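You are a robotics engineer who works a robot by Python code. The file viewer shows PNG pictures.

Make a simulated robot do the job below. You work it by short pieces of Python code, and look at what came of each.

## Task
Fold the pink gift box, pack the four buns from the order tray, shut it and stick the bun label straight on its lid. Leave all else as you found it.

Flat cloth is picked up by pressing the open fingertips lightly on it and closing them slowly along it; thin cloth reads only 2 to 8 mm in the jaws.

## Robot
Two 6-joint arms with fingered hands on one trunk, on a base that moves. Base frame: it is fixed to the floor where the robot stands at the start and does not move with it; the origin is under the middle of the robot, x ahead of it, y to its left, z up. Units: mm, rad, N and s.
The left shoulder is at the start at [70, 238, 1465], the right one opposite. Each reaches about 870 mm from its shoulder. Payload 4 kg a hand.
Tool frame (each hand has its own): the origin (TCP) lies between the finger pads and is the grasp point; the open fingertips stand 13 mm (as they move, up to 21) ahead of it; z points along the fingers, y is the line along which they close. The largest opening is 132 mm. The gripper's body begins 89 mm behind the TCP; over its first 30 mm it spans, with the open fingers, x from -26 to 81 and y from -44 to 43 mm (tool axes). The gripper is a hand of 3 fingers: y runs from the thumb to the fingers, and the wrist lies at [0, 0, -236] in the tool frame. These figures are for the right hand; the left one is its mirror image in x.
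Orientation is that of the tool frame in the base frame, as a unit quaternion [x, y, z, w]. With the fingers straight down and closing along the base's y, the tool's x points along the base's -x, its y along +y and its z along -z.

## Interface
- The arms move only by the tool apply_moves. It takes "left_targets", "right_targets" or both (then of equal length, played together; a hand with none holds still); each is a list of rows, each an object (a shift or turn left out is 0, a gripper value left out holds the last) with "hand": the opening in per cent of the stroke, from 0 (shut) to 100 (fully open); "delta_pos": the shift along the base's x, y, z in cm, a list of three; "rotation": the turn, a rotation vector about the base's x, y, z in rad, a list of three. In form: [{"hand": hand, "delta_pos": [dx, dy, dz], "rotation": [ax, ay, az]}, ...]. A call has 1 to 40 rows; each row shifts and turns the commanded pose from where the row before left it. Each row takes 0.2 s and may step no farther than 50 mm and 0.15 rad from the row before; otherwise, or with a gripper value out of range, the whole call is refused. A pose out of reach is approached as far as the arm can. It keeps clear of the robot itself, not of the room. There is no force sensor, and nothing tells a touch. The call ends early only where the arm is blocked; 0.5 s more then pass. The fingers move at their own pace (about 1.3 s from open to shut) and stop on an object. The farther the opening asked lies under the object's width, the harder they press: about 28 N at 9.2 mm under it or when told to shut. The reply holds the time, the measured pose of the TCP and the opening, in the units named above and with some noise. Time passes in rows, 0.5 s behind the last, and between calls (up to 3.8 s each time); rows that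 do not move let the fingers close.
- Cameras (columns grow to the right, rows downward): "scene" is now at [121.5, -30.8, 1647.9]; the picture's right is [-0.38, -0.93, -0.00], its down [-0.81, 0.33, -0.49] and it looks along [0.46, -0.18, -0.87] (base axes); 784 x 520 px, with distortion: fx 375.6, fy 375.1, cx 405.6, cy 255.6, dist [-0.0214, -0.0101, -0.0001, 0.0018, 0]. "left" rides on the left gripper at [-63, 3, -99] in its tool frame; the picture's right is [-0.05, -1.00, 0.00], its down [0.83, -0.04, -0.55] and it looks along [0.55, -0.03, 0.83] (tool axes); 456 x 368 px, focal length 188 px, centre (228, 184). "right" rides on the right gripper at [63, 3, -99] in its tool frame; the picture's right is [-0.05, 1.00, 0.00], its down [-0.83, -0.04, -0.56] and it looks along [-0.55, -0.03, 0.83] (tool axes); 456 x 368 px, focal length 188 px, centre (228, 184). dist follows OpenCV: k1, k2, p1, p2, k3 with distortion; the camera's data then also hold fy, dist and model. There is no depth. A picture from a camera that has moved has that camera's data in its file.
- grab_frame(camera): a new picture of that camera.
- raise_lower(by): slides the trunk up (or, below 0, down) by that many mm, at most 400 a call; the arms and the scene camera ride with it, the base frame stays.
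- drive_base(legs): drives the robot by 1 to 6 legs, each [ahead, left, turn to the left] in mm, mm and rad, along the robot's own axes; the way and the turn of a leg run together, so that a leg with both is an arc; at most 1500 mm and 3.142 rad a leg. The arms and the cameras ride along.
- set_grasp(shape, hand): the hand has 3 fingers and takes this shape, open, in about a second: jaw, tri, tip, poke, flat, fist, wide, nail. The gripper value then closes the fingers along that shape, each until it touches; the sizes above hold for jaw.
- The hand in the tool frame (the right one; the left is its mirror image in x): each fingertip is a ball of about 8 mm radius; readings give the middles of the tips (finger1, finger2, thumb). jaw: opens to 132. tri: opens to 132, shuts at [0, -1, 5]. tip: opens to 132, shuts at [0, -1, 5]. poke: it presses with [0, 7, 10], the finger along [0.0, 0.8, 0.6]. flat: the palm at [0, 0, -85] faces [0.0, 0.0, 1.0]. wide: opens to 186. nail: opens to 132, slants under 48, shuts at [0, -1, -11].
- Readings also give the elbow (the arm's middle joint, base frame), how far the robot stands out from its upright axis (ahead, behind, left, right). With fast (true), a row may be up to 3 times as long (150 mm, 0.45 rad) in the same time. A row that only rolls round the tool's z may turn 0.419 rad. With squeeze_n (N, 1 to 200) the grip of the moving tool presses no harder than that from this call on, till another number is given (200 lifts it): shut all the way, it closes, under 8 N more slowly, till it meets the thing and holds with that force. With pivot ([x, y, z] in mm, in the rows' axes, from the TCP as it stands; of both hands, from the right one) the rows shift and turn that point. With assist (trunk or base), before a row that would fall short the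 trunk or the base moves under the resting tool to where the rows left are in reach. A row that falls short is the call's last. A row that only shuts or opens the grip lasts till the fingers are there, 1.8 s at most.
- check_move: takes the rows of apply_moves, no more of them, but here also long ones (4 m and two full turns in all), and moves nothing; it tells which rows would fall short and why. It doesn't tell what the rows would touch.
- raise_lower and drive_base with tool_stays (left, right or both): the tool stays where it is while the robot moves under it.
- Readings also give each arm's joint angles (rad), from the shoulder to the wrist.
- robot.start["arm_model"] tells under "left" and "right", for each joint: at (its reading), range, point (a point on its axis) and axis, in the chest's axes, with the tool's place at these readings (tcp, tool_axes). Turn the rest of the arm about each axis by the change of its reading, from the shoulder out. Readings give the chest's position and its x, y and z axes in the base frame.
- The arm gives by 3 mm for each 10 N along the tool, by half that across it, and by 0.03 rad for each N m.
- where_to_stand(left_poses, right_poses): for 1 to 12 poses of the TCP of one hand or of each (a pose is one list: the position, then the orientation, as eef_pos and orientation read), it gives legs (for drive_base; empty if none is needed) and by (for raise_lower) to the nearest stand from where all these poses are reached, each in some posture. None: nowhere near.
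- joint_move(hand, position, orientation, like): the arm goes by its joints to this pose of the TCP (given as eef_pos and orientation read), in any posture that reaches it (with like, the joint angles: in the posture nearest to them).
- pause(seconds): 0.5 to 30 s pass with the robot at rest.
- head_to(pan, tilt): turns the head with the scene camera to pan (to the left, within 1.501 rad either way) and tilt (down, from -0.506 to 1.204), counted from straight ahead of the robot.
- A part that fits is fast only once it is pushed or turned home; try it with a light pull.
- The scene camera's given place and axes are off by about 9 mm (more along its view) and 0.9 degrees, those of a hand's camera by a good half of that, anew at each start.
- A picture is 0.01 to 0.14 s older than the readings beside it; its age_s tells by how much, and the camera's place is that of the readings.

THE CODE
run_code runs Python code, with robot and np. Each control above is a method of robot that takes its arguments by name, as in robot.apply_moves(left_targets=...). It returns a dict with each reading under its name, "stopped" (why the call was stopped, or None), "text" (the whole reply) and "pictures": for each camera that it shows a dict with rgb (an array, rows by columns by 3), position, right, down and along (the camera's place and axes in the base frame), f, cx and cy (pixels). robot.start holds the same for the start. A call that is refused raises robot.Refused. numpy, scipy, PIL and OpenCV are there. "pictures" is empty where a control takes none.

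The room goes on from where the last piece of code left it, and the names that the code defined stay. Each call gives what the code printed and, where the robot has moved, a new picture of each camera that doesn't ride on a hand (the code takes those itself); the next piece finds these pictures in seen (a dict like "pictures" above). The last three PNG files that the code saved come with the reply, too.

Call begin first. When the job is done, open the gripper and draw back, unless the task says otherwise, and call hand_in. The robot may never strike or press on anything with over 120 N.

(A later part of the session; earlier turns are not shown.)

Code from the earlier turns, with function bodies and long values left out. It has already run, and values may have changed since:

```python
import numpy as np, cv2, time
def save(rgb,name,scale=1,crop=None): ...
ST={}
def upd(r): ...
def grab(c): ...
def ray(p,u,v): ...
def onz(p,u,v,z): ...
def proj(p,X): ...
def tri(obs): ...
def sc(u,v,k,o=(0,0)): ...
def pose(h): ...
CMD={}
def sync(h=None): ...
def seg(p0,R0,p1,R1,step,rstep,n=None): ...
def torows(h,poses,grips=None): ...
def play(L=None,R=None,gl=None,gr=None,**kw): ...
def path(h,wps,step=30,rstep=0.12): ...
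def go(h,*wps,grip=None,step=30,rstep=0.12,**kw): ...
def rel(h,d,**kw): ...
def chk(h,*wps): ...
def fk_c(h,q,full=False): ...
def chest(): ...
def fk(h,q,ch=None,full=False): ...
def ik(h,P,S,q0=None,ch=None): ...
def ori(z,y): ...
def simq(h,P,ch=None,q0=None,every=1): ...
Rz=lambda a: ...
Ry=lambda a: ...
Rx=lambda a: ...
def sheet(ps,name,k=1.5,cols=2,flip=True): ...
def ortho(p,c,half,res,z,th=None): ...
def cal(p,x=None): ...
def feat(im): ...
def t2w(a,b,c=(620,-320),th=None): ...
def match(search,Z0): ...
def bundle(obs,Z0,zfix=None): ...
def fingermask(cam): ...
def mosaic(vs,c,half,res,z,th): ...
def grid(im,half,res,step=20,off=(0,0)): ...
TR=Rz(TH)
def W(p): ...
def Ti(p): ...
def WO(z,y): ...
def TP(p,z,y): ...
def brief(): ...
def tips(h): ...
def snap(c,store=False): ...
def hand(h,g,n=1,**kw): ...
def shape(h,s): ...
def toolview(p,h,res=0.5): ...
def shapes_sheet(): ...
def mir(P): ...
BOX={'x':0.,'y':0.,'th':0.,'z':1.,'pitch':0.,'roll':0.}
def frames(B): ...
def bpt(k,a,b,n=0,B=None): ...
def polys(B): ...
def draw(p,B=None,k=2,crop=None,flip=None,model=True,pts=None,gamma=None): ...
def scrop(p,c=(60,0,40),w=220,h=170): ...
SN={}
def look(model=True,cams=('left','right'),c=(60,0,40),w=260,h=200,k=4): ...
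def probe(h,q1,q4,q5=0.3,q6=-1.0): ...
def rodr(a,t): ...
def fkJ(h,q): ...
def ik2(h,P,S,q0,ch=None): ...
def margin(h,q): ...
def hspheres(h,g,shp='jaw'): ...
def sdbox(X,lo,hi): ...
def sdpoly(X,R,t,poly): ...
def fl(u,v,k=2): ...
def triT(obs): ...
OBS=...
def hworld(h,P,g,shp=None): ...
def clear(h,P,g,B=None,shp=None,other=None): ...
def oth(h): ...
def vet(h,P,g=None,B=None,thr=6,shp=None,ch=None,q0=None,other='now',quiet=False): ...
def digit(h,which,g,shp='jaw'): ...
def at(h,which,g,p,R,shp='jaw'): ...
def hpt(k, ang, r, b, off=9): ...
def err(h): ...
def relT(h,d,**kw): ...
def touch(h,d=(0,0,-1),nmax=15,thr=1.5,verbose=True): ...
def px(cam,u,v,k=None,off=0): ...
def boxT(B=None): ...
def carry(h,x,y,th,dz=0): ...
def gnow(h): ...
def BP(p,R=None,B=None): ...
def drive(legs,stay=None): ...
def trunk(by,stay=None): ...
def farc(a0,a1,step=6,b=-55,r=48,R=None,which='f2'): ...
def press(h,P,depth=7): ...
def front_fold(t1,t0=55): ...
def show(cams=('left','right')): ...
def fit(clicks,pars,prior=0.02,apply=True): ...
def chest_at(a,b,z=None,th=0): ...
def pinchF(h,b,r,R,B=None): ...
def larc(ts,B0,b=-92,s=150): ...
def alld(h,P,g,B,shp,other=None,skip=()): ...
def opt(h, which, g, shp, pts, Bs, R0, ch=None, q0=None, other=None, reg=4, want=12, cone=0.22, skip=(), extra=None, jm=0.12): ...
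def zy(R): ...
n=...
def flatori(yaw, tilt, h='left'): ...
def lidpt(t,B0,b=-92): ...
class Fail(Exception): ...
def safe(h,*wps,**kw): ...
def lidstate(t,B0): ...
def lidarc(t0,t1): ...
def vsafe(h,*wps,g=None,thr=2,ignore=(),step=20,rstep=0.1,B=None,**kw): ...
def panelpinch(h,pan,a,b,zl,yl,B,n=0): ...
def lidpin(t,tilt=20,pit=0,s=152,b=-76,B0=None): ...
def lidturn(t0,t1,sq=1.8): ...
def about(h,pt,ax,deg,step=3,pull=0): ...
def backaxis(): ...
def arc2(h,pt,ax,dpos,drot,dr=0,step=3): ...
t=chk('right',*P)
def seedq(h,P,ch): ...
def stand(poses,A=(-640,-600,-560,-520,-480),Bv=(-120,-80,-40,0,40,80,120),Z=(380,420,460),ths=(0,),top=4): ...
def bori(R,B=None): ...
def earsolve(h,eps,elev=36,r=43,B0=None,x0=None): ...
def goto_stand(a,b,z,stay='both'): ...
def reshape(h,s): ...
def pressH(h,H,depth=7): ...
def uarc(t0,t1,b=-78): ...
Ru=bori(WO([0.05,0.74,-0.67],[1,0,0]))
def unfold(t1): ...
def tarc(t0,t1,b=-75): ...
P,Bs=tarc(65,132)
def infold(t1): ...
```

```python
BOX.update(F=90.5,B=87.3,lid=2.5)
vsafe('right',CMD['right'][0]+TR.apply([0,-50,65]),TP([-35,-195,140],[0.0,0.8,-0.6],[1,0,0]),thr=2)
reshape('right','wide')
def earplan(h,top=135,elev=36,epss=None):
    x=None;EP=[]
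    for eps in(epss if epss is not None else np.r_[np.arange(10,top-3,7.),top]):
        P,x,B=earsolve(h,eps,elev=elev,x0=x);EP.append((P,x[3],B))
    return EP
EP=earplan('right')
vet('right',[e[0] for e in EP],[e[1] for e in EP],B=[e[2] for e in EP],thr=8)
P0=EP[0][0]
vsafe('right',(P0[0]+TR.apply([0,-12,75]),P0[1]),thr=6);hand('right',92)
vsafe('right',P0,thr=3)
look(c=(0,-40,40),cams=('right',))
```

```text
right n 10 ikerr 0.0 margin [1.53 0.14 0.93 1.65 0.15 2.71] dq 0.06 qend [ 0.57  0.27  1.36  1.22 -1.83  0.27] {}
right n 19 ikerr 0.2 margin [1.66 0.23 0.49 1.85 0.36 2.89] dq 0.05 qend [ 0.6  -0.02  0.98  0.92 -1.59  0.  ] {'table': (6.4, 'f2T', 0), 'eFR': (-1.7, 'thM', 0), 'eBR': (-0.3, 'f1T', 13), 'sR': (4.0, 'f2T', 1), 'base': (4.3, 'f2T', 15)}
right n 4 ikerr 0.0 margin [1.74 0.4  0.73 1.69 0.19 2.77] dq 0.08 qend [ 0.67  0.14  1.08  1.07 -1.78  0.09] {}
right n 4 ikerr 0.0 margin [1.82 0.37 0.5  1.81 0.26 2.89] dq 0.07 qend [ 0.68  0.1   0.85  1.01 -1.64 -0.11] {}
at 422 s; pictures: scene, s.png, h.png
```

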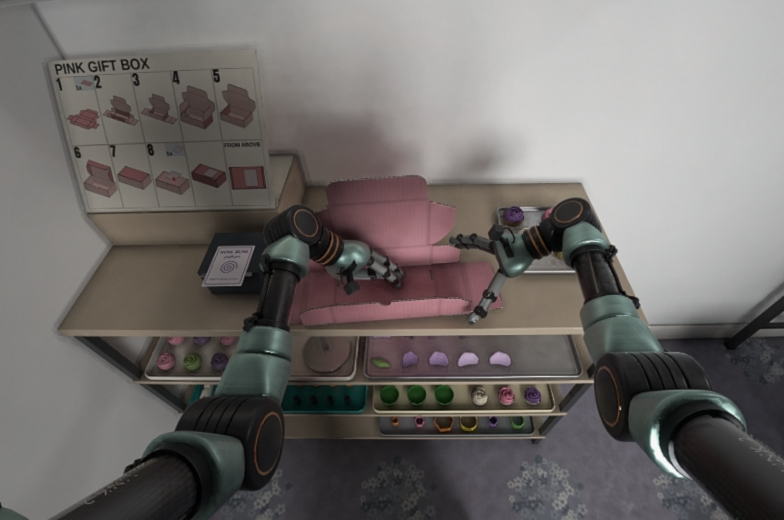

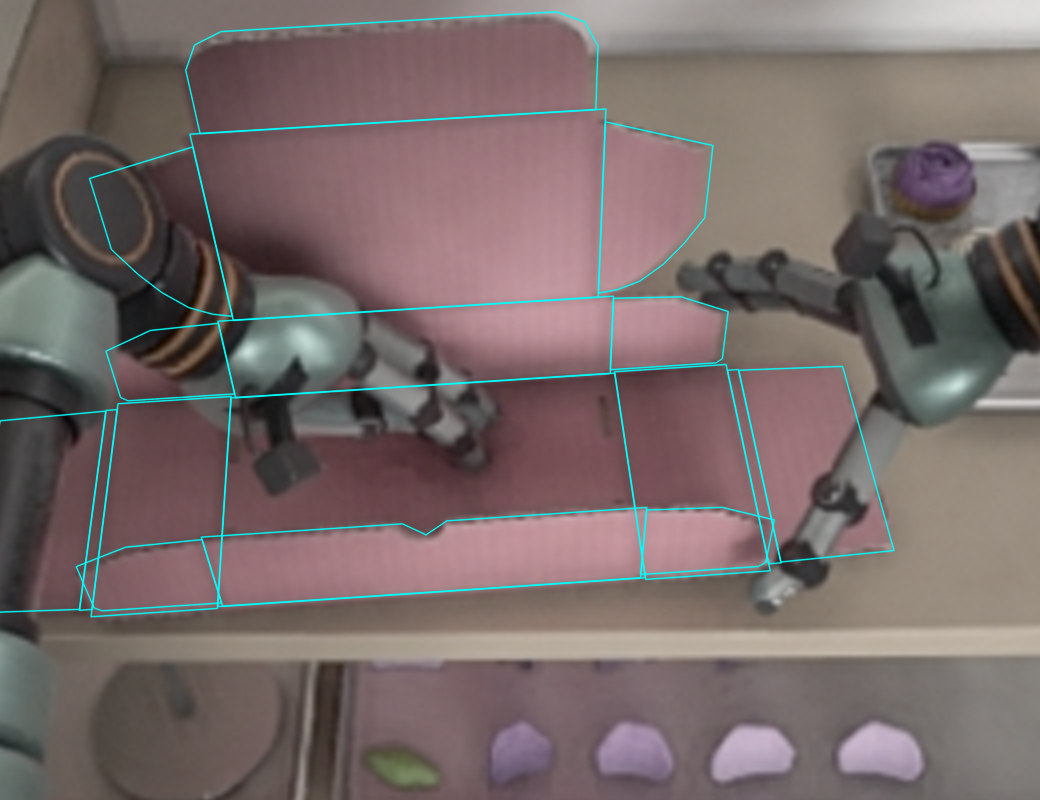

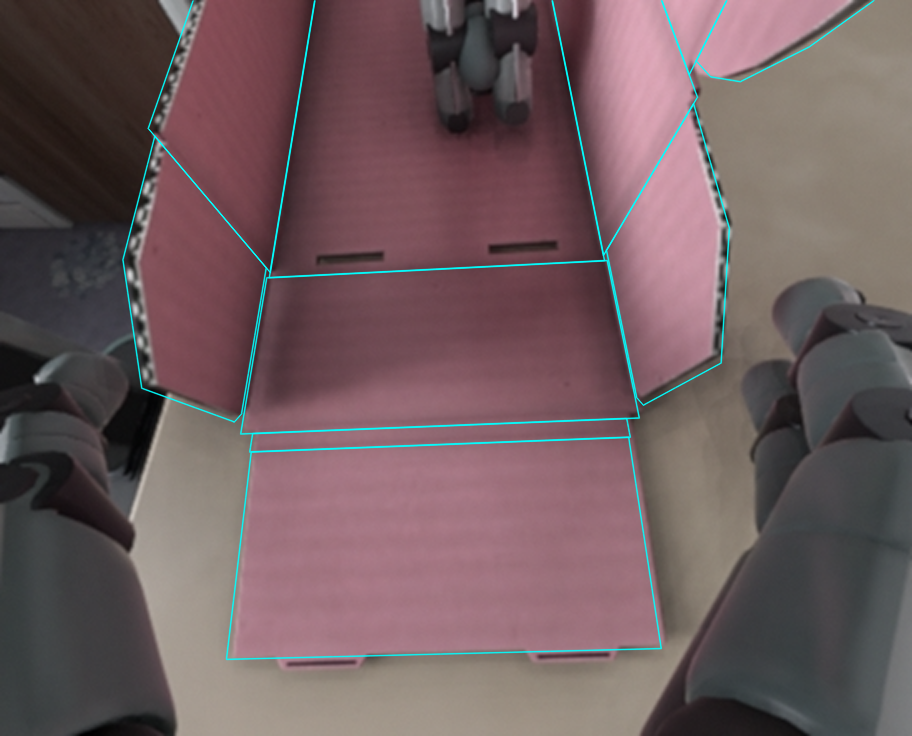

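```python
def runE(h,EPs,rep=2):
    P=[];G=[]
    for e in EPs: P+=[e[0]]*rep;G+=[e[1]]*rep
    ok=play(L=P,gl=G) if h=='left' else play(R=P,gr=G)
    for k in EPs[-1][2]:
        if k[0]=='e': BOX[k]=EPs[-1][2][k]
    print('err',err(h).round(1),ST[h+'_fingertips'],'g',round(EPs[-1][1],1),digit(h,'th',EPs[-1][1],'wide').round(1))
    if not ok: raise Fail('stopped')
hand('right',76,squeeze_n=200)
runE('right',EP[:9]);look(c=(0,-40,40),cams=('right',))
```

```text
err [ 1.3 -2.2 -1.2] [[11.7, 41.6, 5.1], [-12.6, 35.9, 5.2], [0.2, -22.4, 3.0]] g 28.4 [  0.  -30.    2.2]
at 428 s; pictures: scene, s.png, h.png
```

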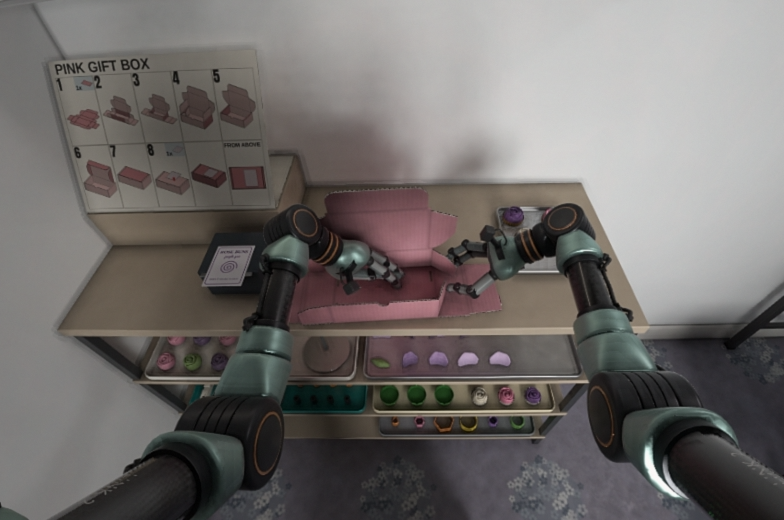

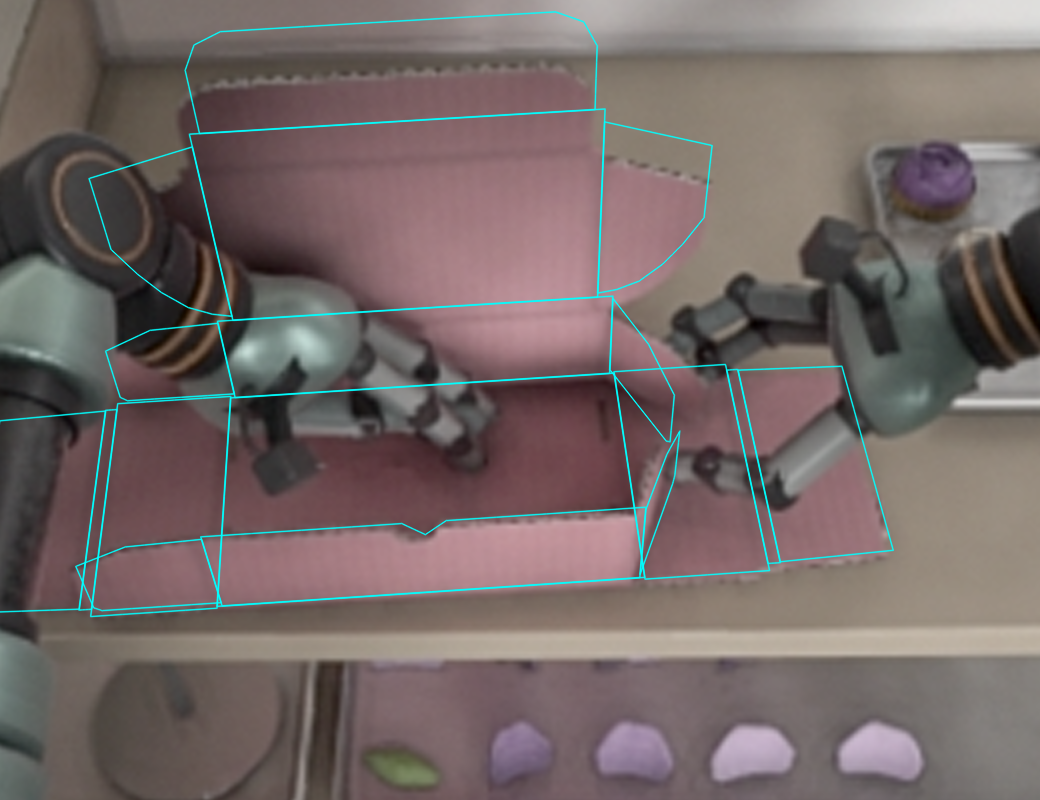

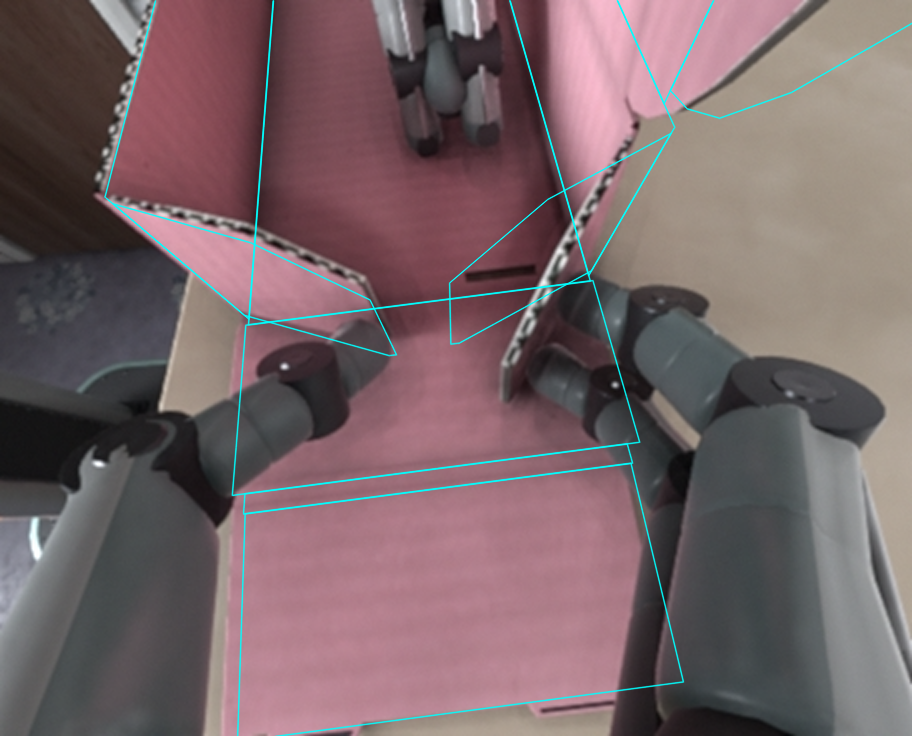

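```python
hand('right',70);hand('right',70,2)
relT('right',[0,-25,20])
look(c=(0,-40,40),cams=('right',),model=False)
```

```text
at 431 s; pictures: scene, s.png, h.png
```

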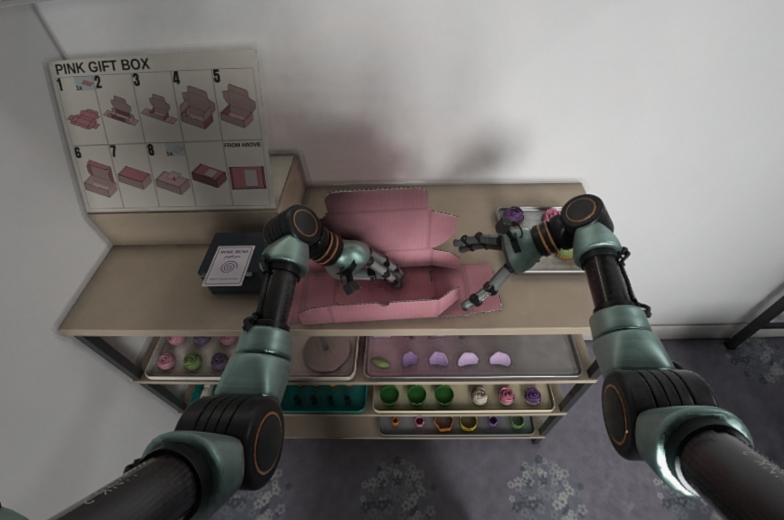

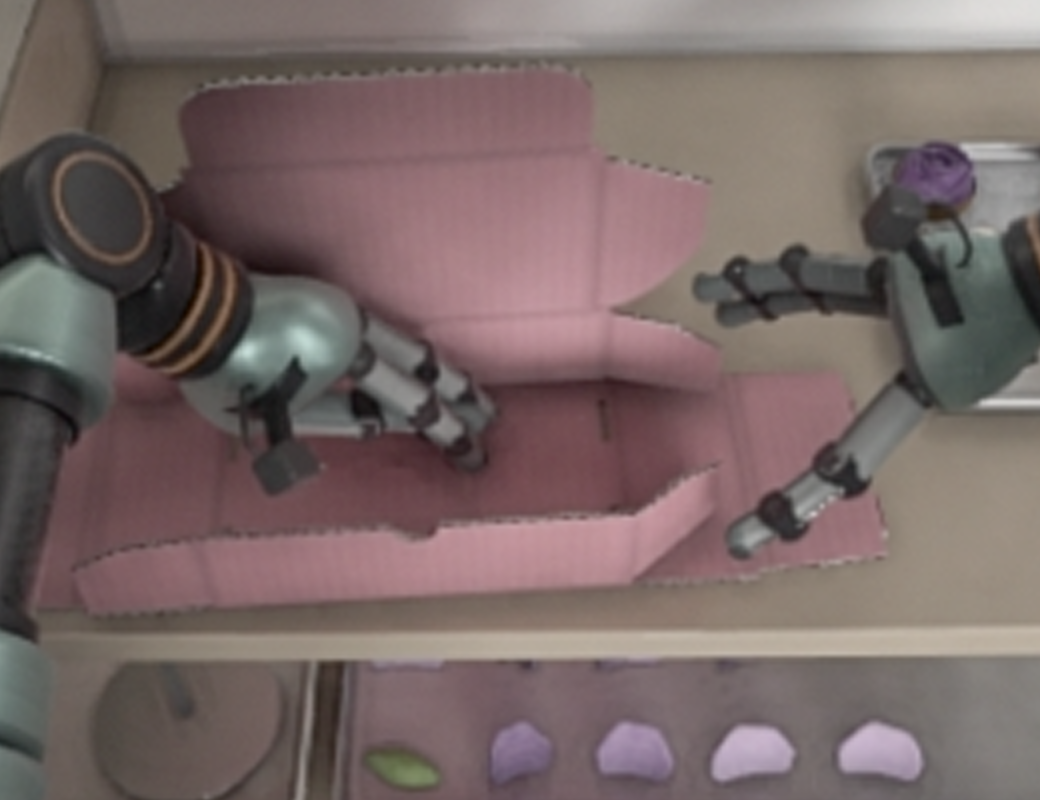

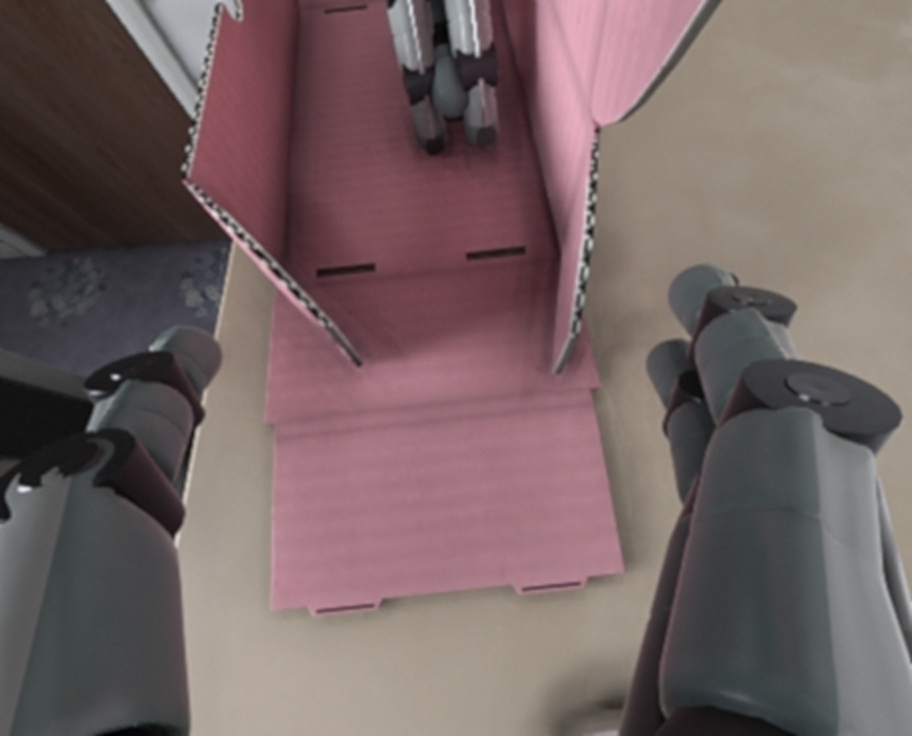

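```python
BOX.update(eFR=35,eBR=15,B=95)
fit([('right','base',33.5,-96.8,496,254),('right','base',-33.5,-96.8,346,270),('right','base',-33.5,96.8,346,9),('right','iR',58.5,-224.8,623,573),('right','iR',-58.5,-224.8,271,609),('right','eBR',106,-160.3,578,330),('right','eBR',68,-160.3,557,373),('right','eFR',-68,-160.3,361,364),('right','F',-123,-100.3,187,178),('right','lid',125,-92.5,596,125),
('scene','wR',224,-142,711,182),('scene','F',-113,0,417,538),('scene','eFR',-106,-160.3,720,464),('scene','eFL',-106,160.3,75,570),('scene','eBR',106,-160.3,724,350),('scene','tuck',301,-70,560,66),('scene','F',-123,-100.3,638,514)],['x','y','th','B','F','lid','eFR','eBR'])
save(draw(SN['scene'],k=4,crop=SN['crop']),'s.png');show(('right',))
print({k:(round(v[0]),v[1]) for k,v in clear('left',pose('left'),0).items() if v[0]<15})
```

```text
{'x': -21.0, 'y': 11.8, 'th': 3.4, 'B': 92.4, 'F': 91.2, 'lid': 5.8, 'eFR': 39.2, 'eBR': 15.0} res [ 0.8  0.5  0.7  2.9  1.3  3.   2.4  3.7  1.5 10.2  0.7  0.4  1.4  2.2  1.3  1.   0.9]
{'table': (7, 'f1T'), 'base': (4, 'f1T'), 'F': (15, 'cam'), 'wL': (15, 'wj')}
at 431 s; pictures: s.png, h.png
```

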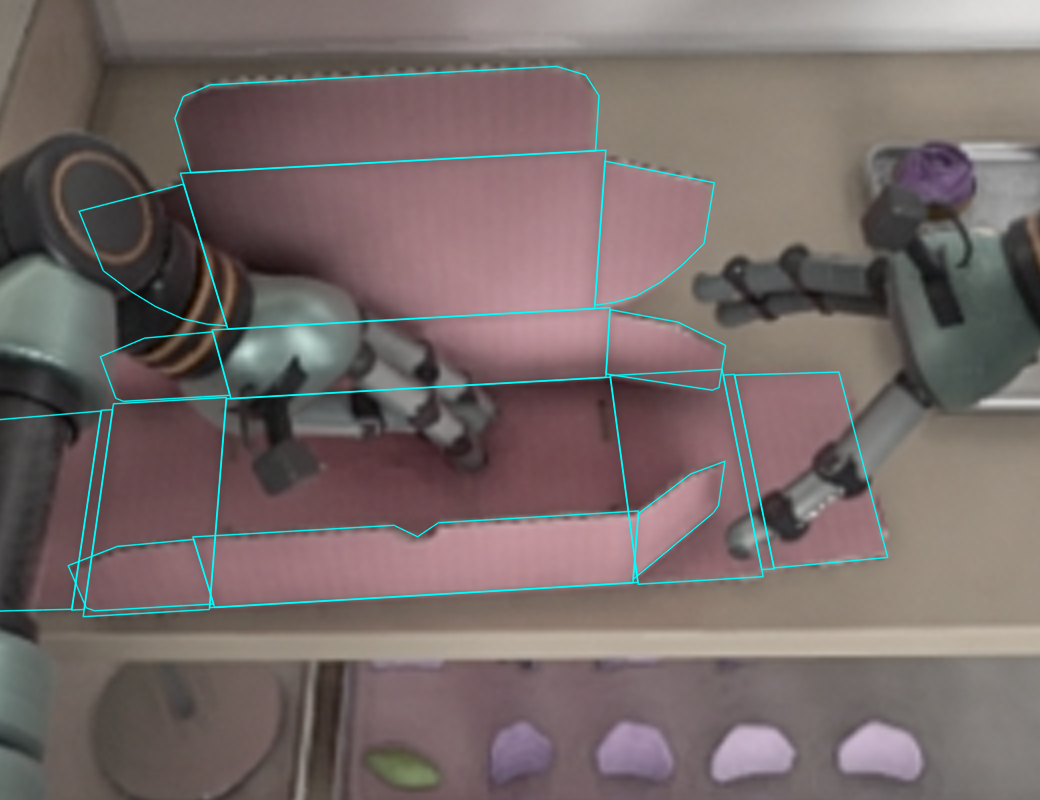

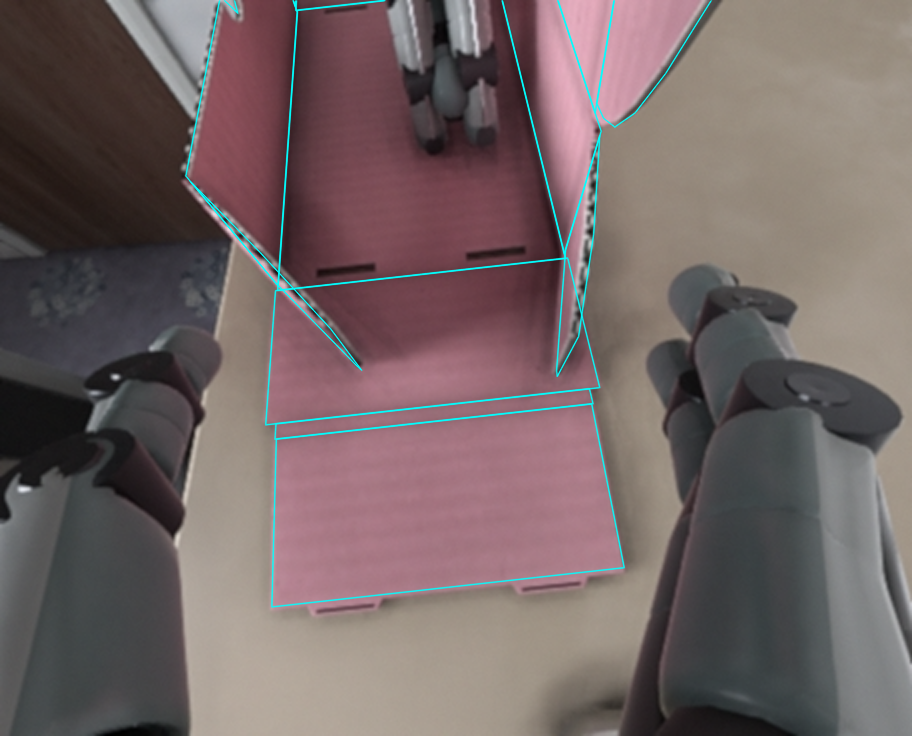

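```python
BOX.update(B=93.5,lid=4)
def pushpose(h,pan,a,b,R,B,g=0,shp='flat',names=('f1T','f2T'),side=-1,gap=0):
    S,N=hspheres(h,g,shp);Rp,t=frames(B)[pan];RT=(TR.inv()*R).as_matrix()
    C=S[[N.index(n) for n in names],:3]@RT.T;n=Rp[:,2]*side
    m=C.mean(0);d=((C-m)@n).min()
    return (W(Rp@[a,b,0]+t+n*(9+gap-d)-m),R)
def earpath(h,ear,e0,e1,hd,tilt=55,r=44,z=22,B0=None,step=5):
    B0=B0 or BOX;k=1 if ear[-1]=='L' else -1;sg=1 if ear[1]=='B' else -1;P=[];Bs=[]
    for e in np.linspace(e0,e1,int(np.ceil(abs(e1-e0)/step))+1):
        B=dict(B0);B[ear]=e;R=bori(flatori(np.interp(e,[0,90,135],hd),tilt),B0)
        P.append(pushpose(h,ear,sg*(64+z),k*(100.3+r),R,B));B=dict(B);B[ear]=max(e,B0[ear]);Bs.append(B)
    return P,Bs
P,Bs=earpath('right','eFR',25,135,[50,80,92]);vet('right',P,0,B=Bs,shp='flat',thr=8)
P,Bs=earpath('right','eBR',3,135,[84,86,86],B0=dict(BOX,eFR=90));vet('right',P,0,B=Bs,shp='flat',thr=8)
P,Bs=earpath('right','eBR',3,135,[84,86,86]);vet('right',P,0,B=Bs,shp='flat',thr=8)
P,Bs=earpath('right','eFR',25,135,[50,80,92],B0=dict(BOX,eBR=90));vet('right',P,0,B=Bs,shp='flat',thr=8)
```

```text
right n 23 ikerr 0.2 margin [1.18 0.28 0.59 1.79 0.37 1.34] dq 0.04 qend [ 0.59  0.03  0.94  0.98 -1.64 -1.66] {'eFR': (-0.0, 'f1T', 21)}
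right n 28 ikerr 83.5 margin [ 1.82  0.3  -0.1   1.82  0.47  1.04] dq 0.1 qend [ 0.67  0.03  0.8   0.99 -1.51 -1.66] {'buns': (-20.9, 'palm', 4), 'eBR': (-0.0, 'f2T', 27), 'eFR': (-1.3, 'f1D', 23)}
right n 28 ikerr 83.5 margin [ 1.82  0.3  -0.1   1.82  0.47  1.04] dq 0.1 qend [ 0.67  0.03  0.8   0.99 -1.51 -1.66] {'buns': (-20.9, 'palm', 4), 'eBR': (-0.0, 'f2T', 27)}
right n 23 ikerr 0.2 margin [1.18 0.28 0.59 1.79 0.37 1.34] dq 0.04 qend [ 0.59  0.03  0.94  0.98 -1.64 -1.66] {'eFR': (-0.0, 'f1T', 21), 'eBR': (-1.4, 'f2D', 18)}
at 431 s; pictures: none, as the robot has not moved
```

```python
def earpath(h,ear,e0,e1,hd,tilt=(35,50,55),r=44,z=20,B0=None,step=5):
    B0=B0 or BOX;k=1 if ear[-1]=='L' else -1;sg=1 if ear[1]=='B' else -1;P=[];Bs=[]
    for e in np.linspace(e0,e1,int(np.ceil(abs(e1-e0)/step))+1):
        B=dict(B0);B[ear]=e;R=bori(flatori(np.interp(e,[0,90,135],hd),np.interp(e,[0,90,135],tilt)),B0)
        P.append(pushpose(h,ear,sg*(64+z),k*(100.3+r),R,B));B=dict(B);B[ear]=max(e,B0[ear]);Bs.append(B)
    return P,Bs
hd=[82,86,86]
P,Bs=earpath('right','eBR',3,135,hd);vet('right',P,0,B=Bs,shp='flat',thr=10)
vsafe('right',TP([-20,-185,150],[0.1,0.65,-0.75],[0.6,0.55,0.55]),thr=5)
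reshape('right','flat')
print(ST['right_fingertips'])
vsafe('right',(P[0][0]+TR.apply([5,-35,80]),P[0][1]),P[0],thr=3)
t=chk('right',*P);print(t[:60])
n=15;play(R=P[1:n]);BOX['eBR']=Bs[n-1]['eBR'];print(BOX['eBR'],err('right'),ST['right_fingertips'])
look(c=(0,-40,40),cams=('right','left'))
```

```text
right n 28 ikerr 0.2 margin [1.81 0.3  0.16 1.88 0.44 1.34] dq 0.04 qend [ 0.67  0.03  0.78  0.99 -1.51 -1.66] {'eBR': (-0.0, 'f1T', 16), 'buns': (3.8, 'thP', 5), 'sR': (8.2, 'f1T', 18), 'base': (8.2, 'f1T', 24)}
right n 10 ikerr 0.2 margin [1.74 0.38 0.72 1.83 0.14 2.44] dq 0.06 qend [ 0.59  0.18  1.5   0.92 -1.87 -0.56] {'wR': (-0.9, 'f1T', 6)}
Traceback (most recent call last):
  File "code93", line 10, in <module>
    vsafe('right',TP([-20,-185,150],[0.1,0.65,-0.75],[0.6,0.55,0.55]),thr=5)
    ~~~~~^^^^^^^^^^^^^^^^^^^^^^^^^^^^^^^^^^^^^^^^^^^^^^^^^^^^^^^^^^^^^^^^^^^
  File "code63", line 7, in vsafe
    if bad: raise Fail(str(bad))
            ^^^^^^^^^^^^^^^^^^^^
Fail: {'wR': (-0.9, 'f1T', 6)}
at 431 s; pictures: none, as the robot has not moved
```

```python
BUN={'purple':(174,-277),'pink':(164,-363),'cream':(104,-289),'green':(77,-365)}
OBS['buns']=([75,-318,0],[203,-248,56]);OBS['buns2']=([48,-393,0],[193,-335,56])
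vsafe('right',TP([-30,-200,95],[0.0,0.78,-0.62],[1,0,0]),TP([-40,-205,160],[0.1,0.65,-0.75],[0.6,0.55,0.55]),thr=5)
reshape('right','flat')
print(ST['right_fingertips'])
vsafe('right',(P[0][0]+TR.apply([5,-45,90]),P[0][1]),P[0],thr=3)
t=chk('right',*P);print(t[:60])
n=15;play(R=P[1:n]);BOX['eBR']=Bs[n-1]['eBR'];print(BOX['eBR'],err('right'),ST['right_fingertips'])
look(c=(0,-40,40),cams=('right','left'))
```

```text
right n 14 ikerr 0.2 margin [1.7  0.4  0.74 1.72 0.11 2.49] dq 0.07 qend [ 0.55  0.25  1.6   1.01 -1.89 -0.51] {}
[[12.2, 23.3, 15.7], [-12.4, 22.8, 16.5], [-0.2, 21.7, 1.5]]
right n 13 ikerr 0.0 margin [1.75 0.37 0.15 1.9  0.12 1.41] dq 0.17 qend [ 0.95  0.04  0.5   0.65 -1.45 -1.59] {}
every row is in reach
right fingertips at the last pose, as 
71.44444444444446 [-0.16  0.51  0.84] [[12.2, 23.3, 15.7], [-12.4, 22.8, 16.5], [-0.2, 21.7, 1.5]]
at 442 s; pictures: scene, s.png, h.png
```

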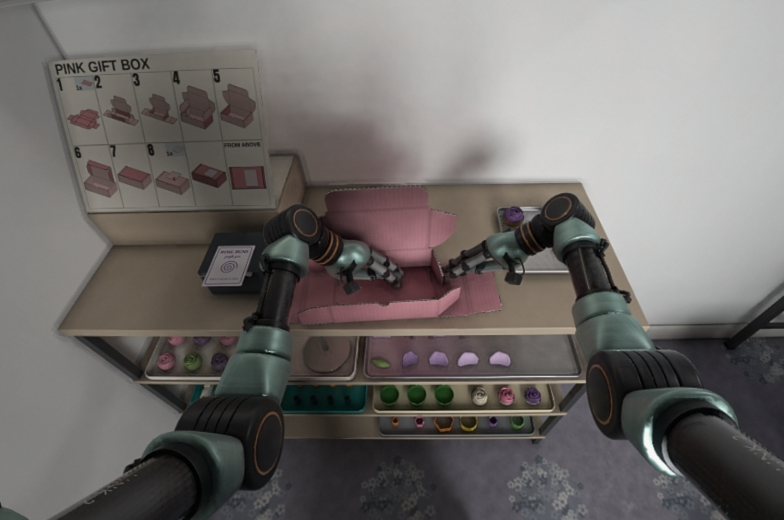

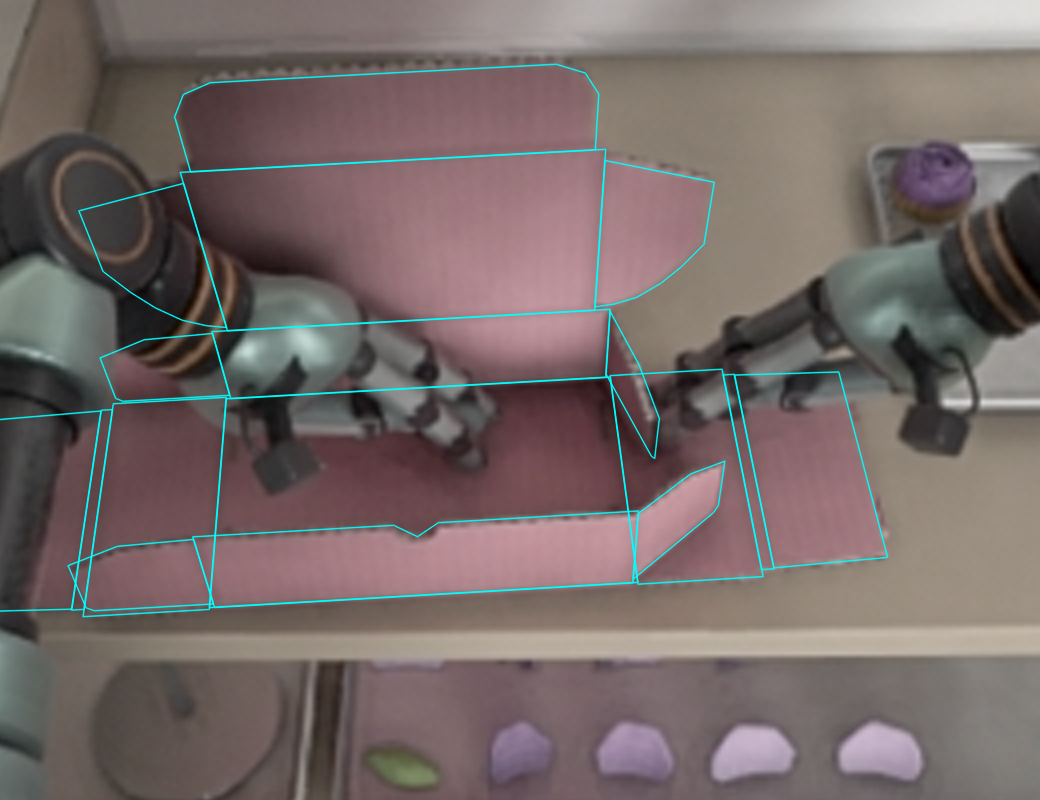

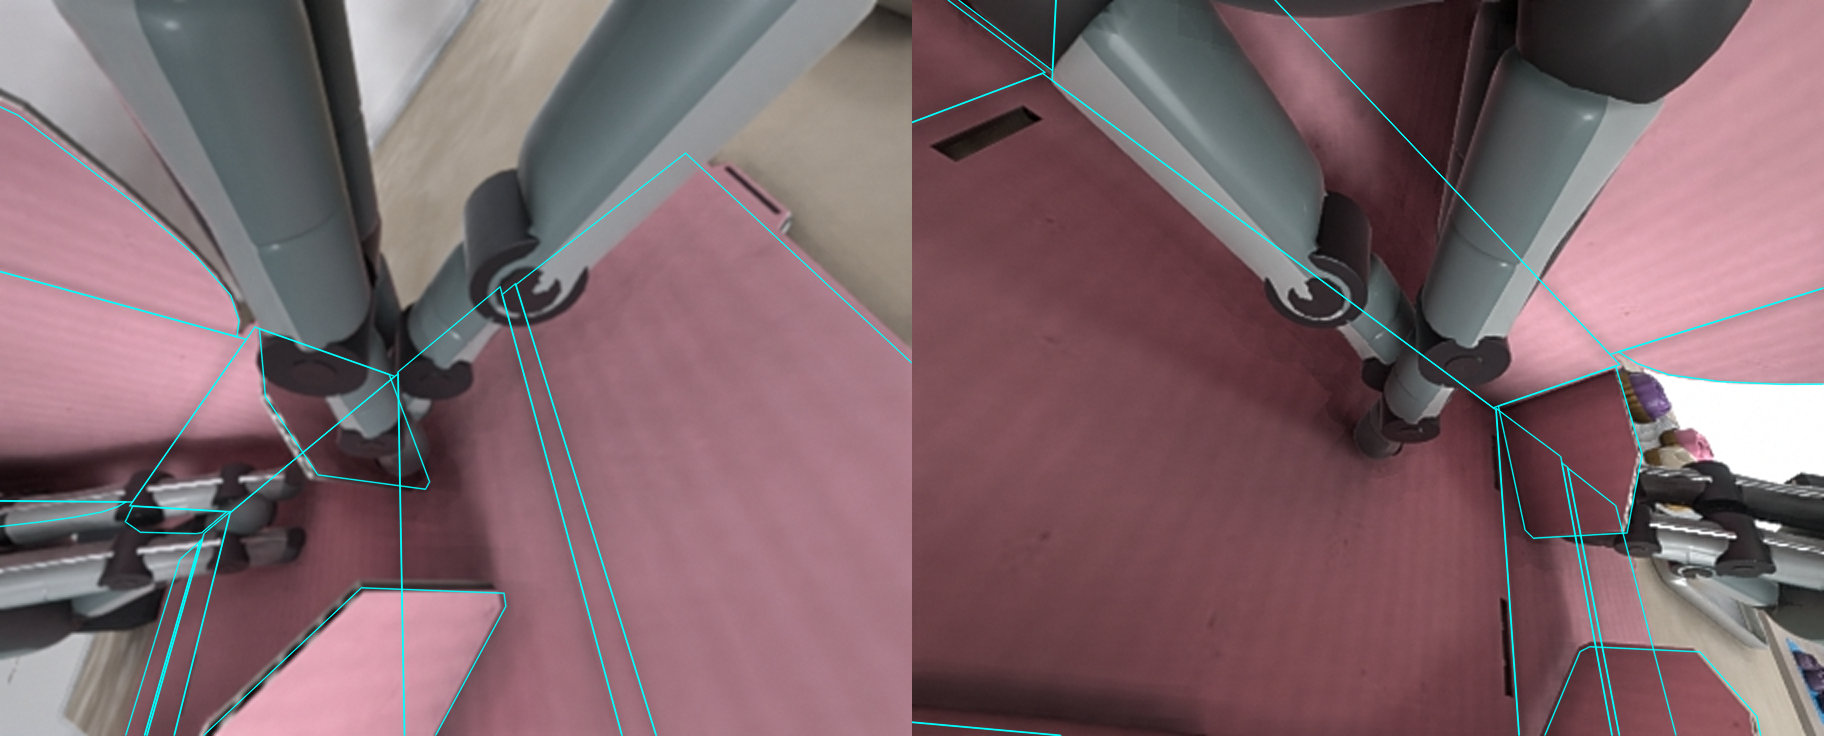

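```python
brief()
print(len(P))
play(R=P[15:21])
print(err('right'),err('left'))
look(model=True)
```

```text
l [-1.3  4.8 12.1] z [ 0.14 -0.62 -0.78] y [ 0.17 -0.76  0.63] w 0.0 err [ 0.8 -1.5  9.5] 0.02 j [ 0.52 -0.11  1.21  0.56 -1.54 -1.28]
r [  11.3 -141.5   13.2] z [ 0.02  0.73 -0.69] y [0.02 0.68 0.73] w 0.0 err [-0.2  0.5  0.8] 0.003 j [ 0.66  0.07  0.9   0.87 -1.58 -1.58]
28
[ 0.83  0.39 -1.04] [ 0.91 -1.81  9.65]
at 443 s; pictures: scene, s.png, h.png
```

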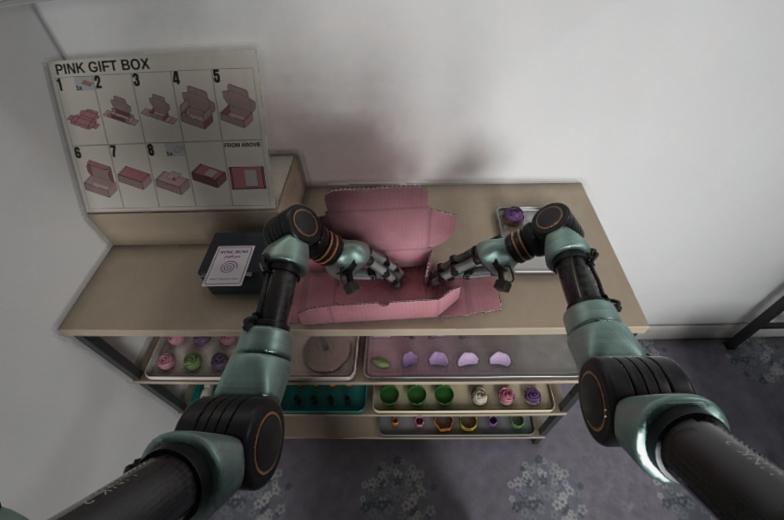

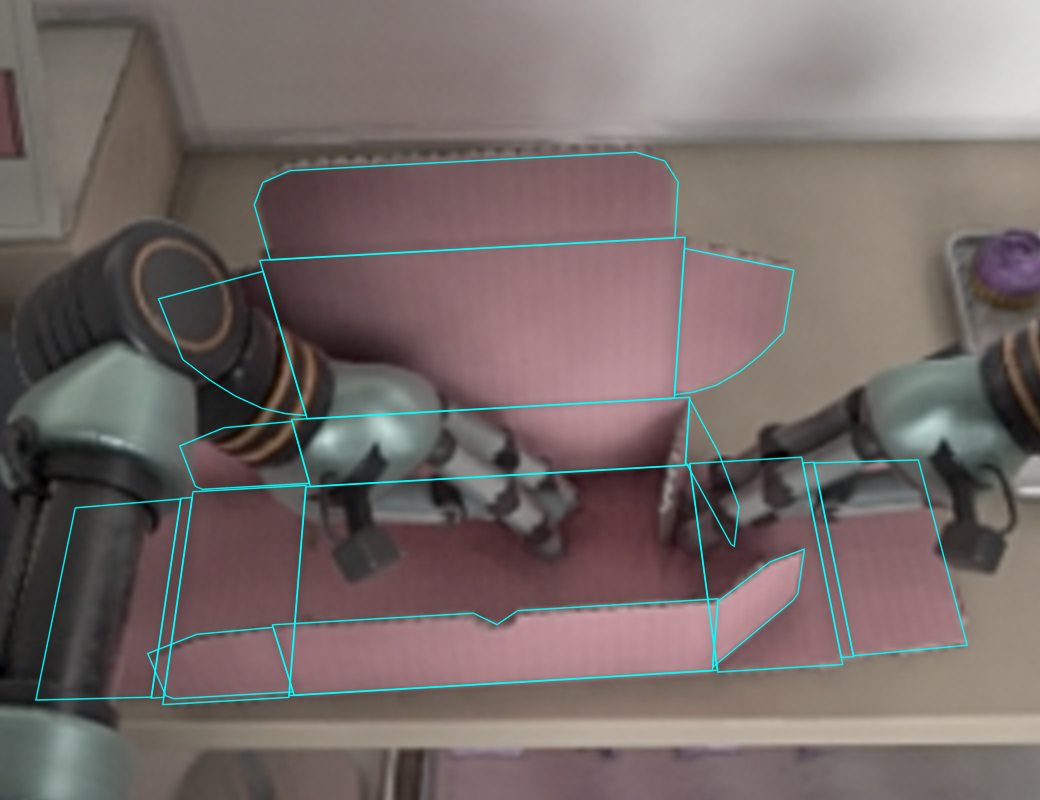

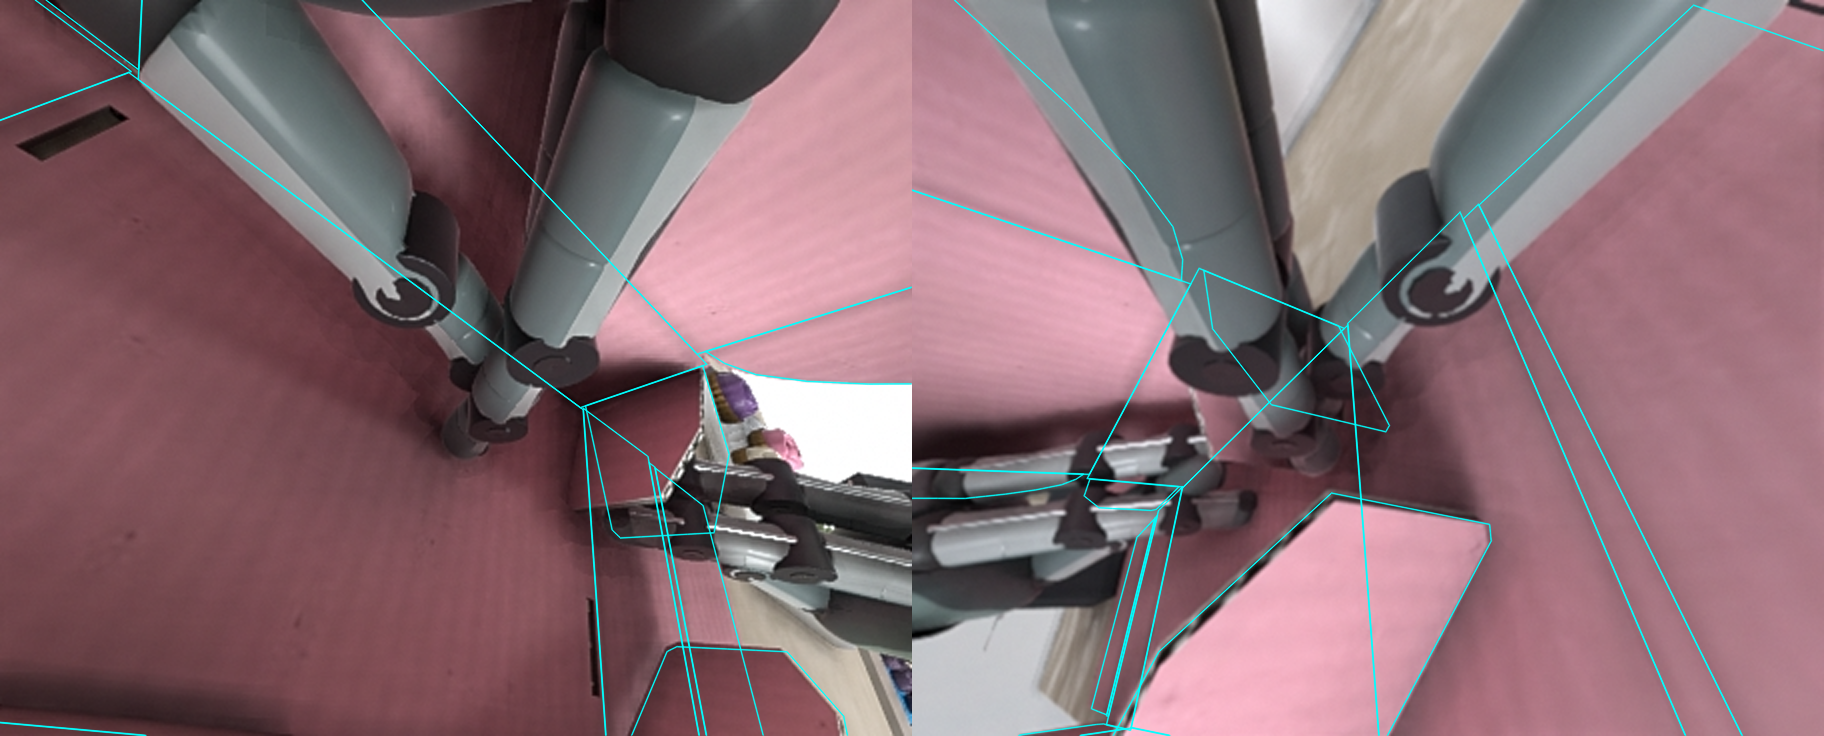

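```python
print([round(b['eBR']) for b in Bs])
play(R=P[21:])
print(err('right'),err('left'))
BOX['eBR']=135
look(model=True)
```

```text
[15, 15, 15, 18, 23, 27, 32, 37, 42, 47, 52, 57, 62, 67, 71, 76, 81, 86, 91, 96, 101, 106, 111, 115, 120, 125, 130, 135]
[ 1.02  0.94 -0.29] [ 0.76 -1.32  9.45]
at 445 s; pictures: scene, s.png, h.png
```

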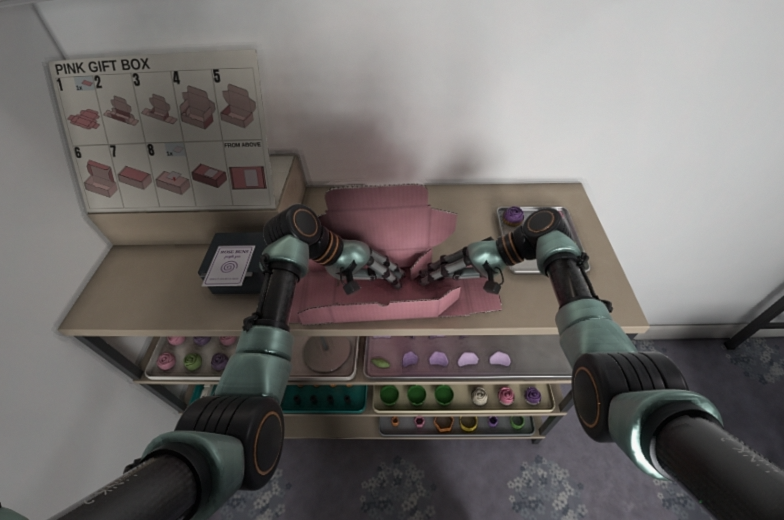

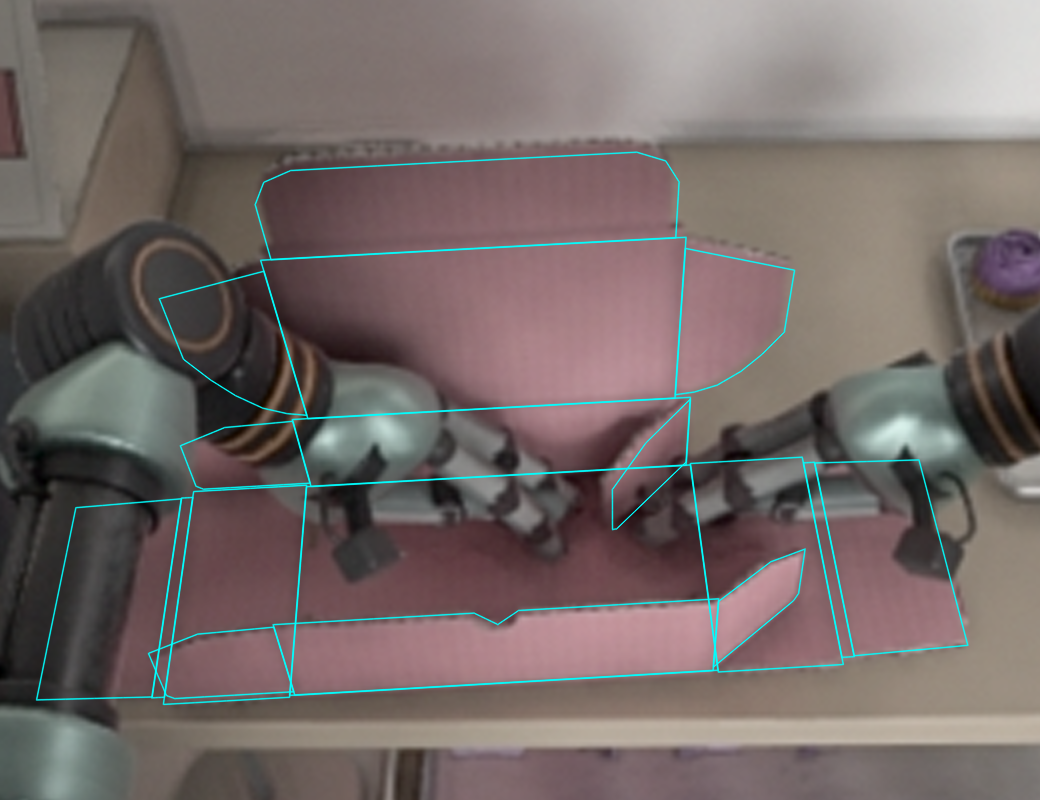

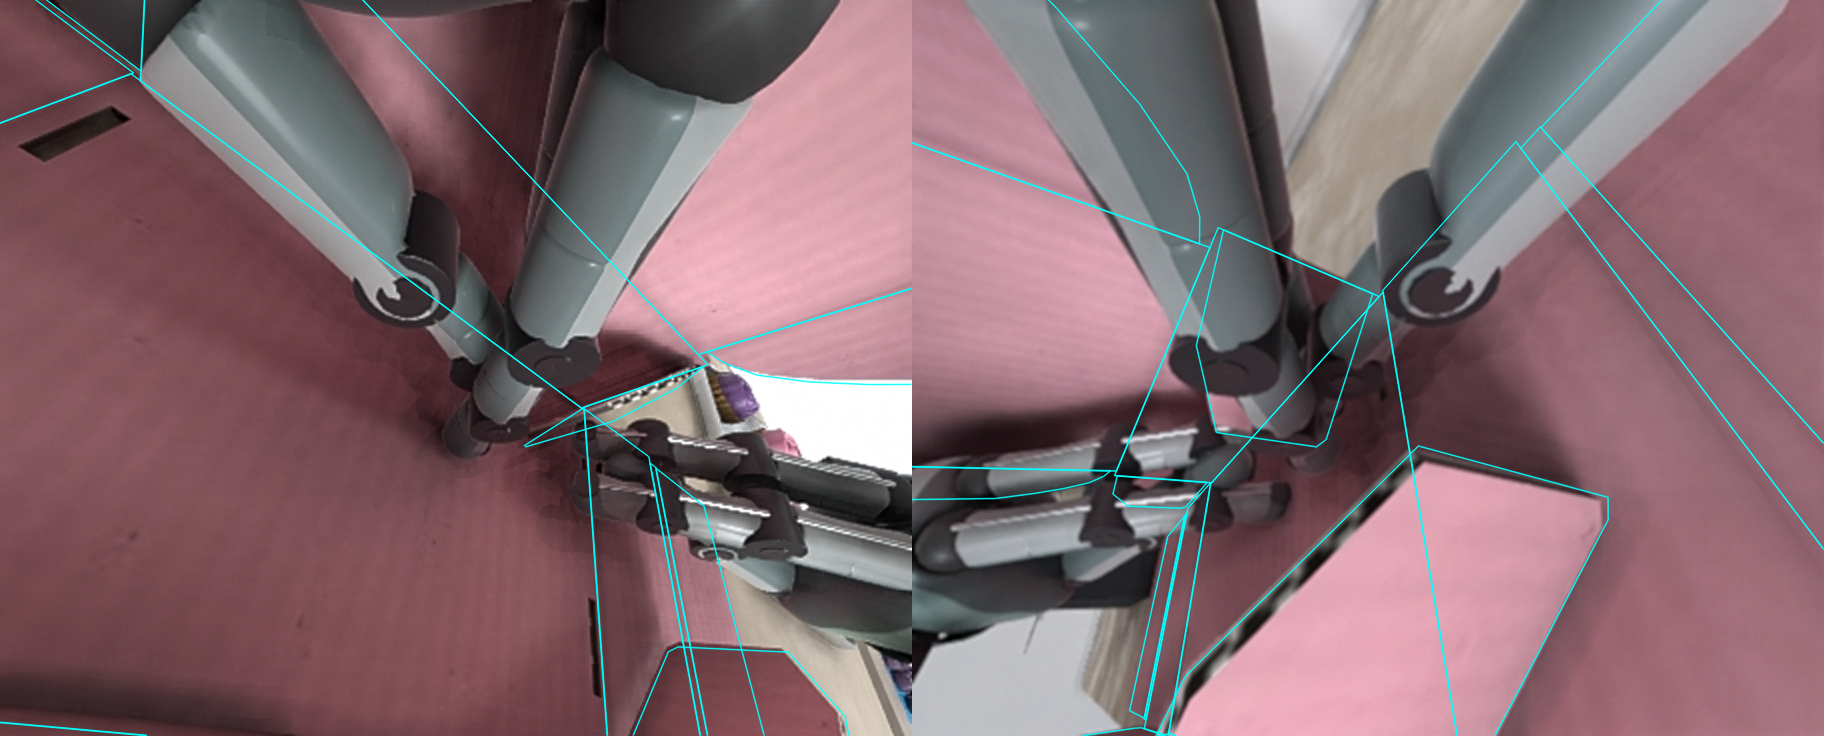

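```python
play(R=P[12:27][::-1])
print(err('right'),err('left'))
BOX['eBR']=92; BOX['B']=91.5
look(model=True)
```

```text
[ 1.66 -0.09 -0.44] [ 1.01 -1.8   9.55]
at 449 s; pictures: scene, s.png, h.png
```

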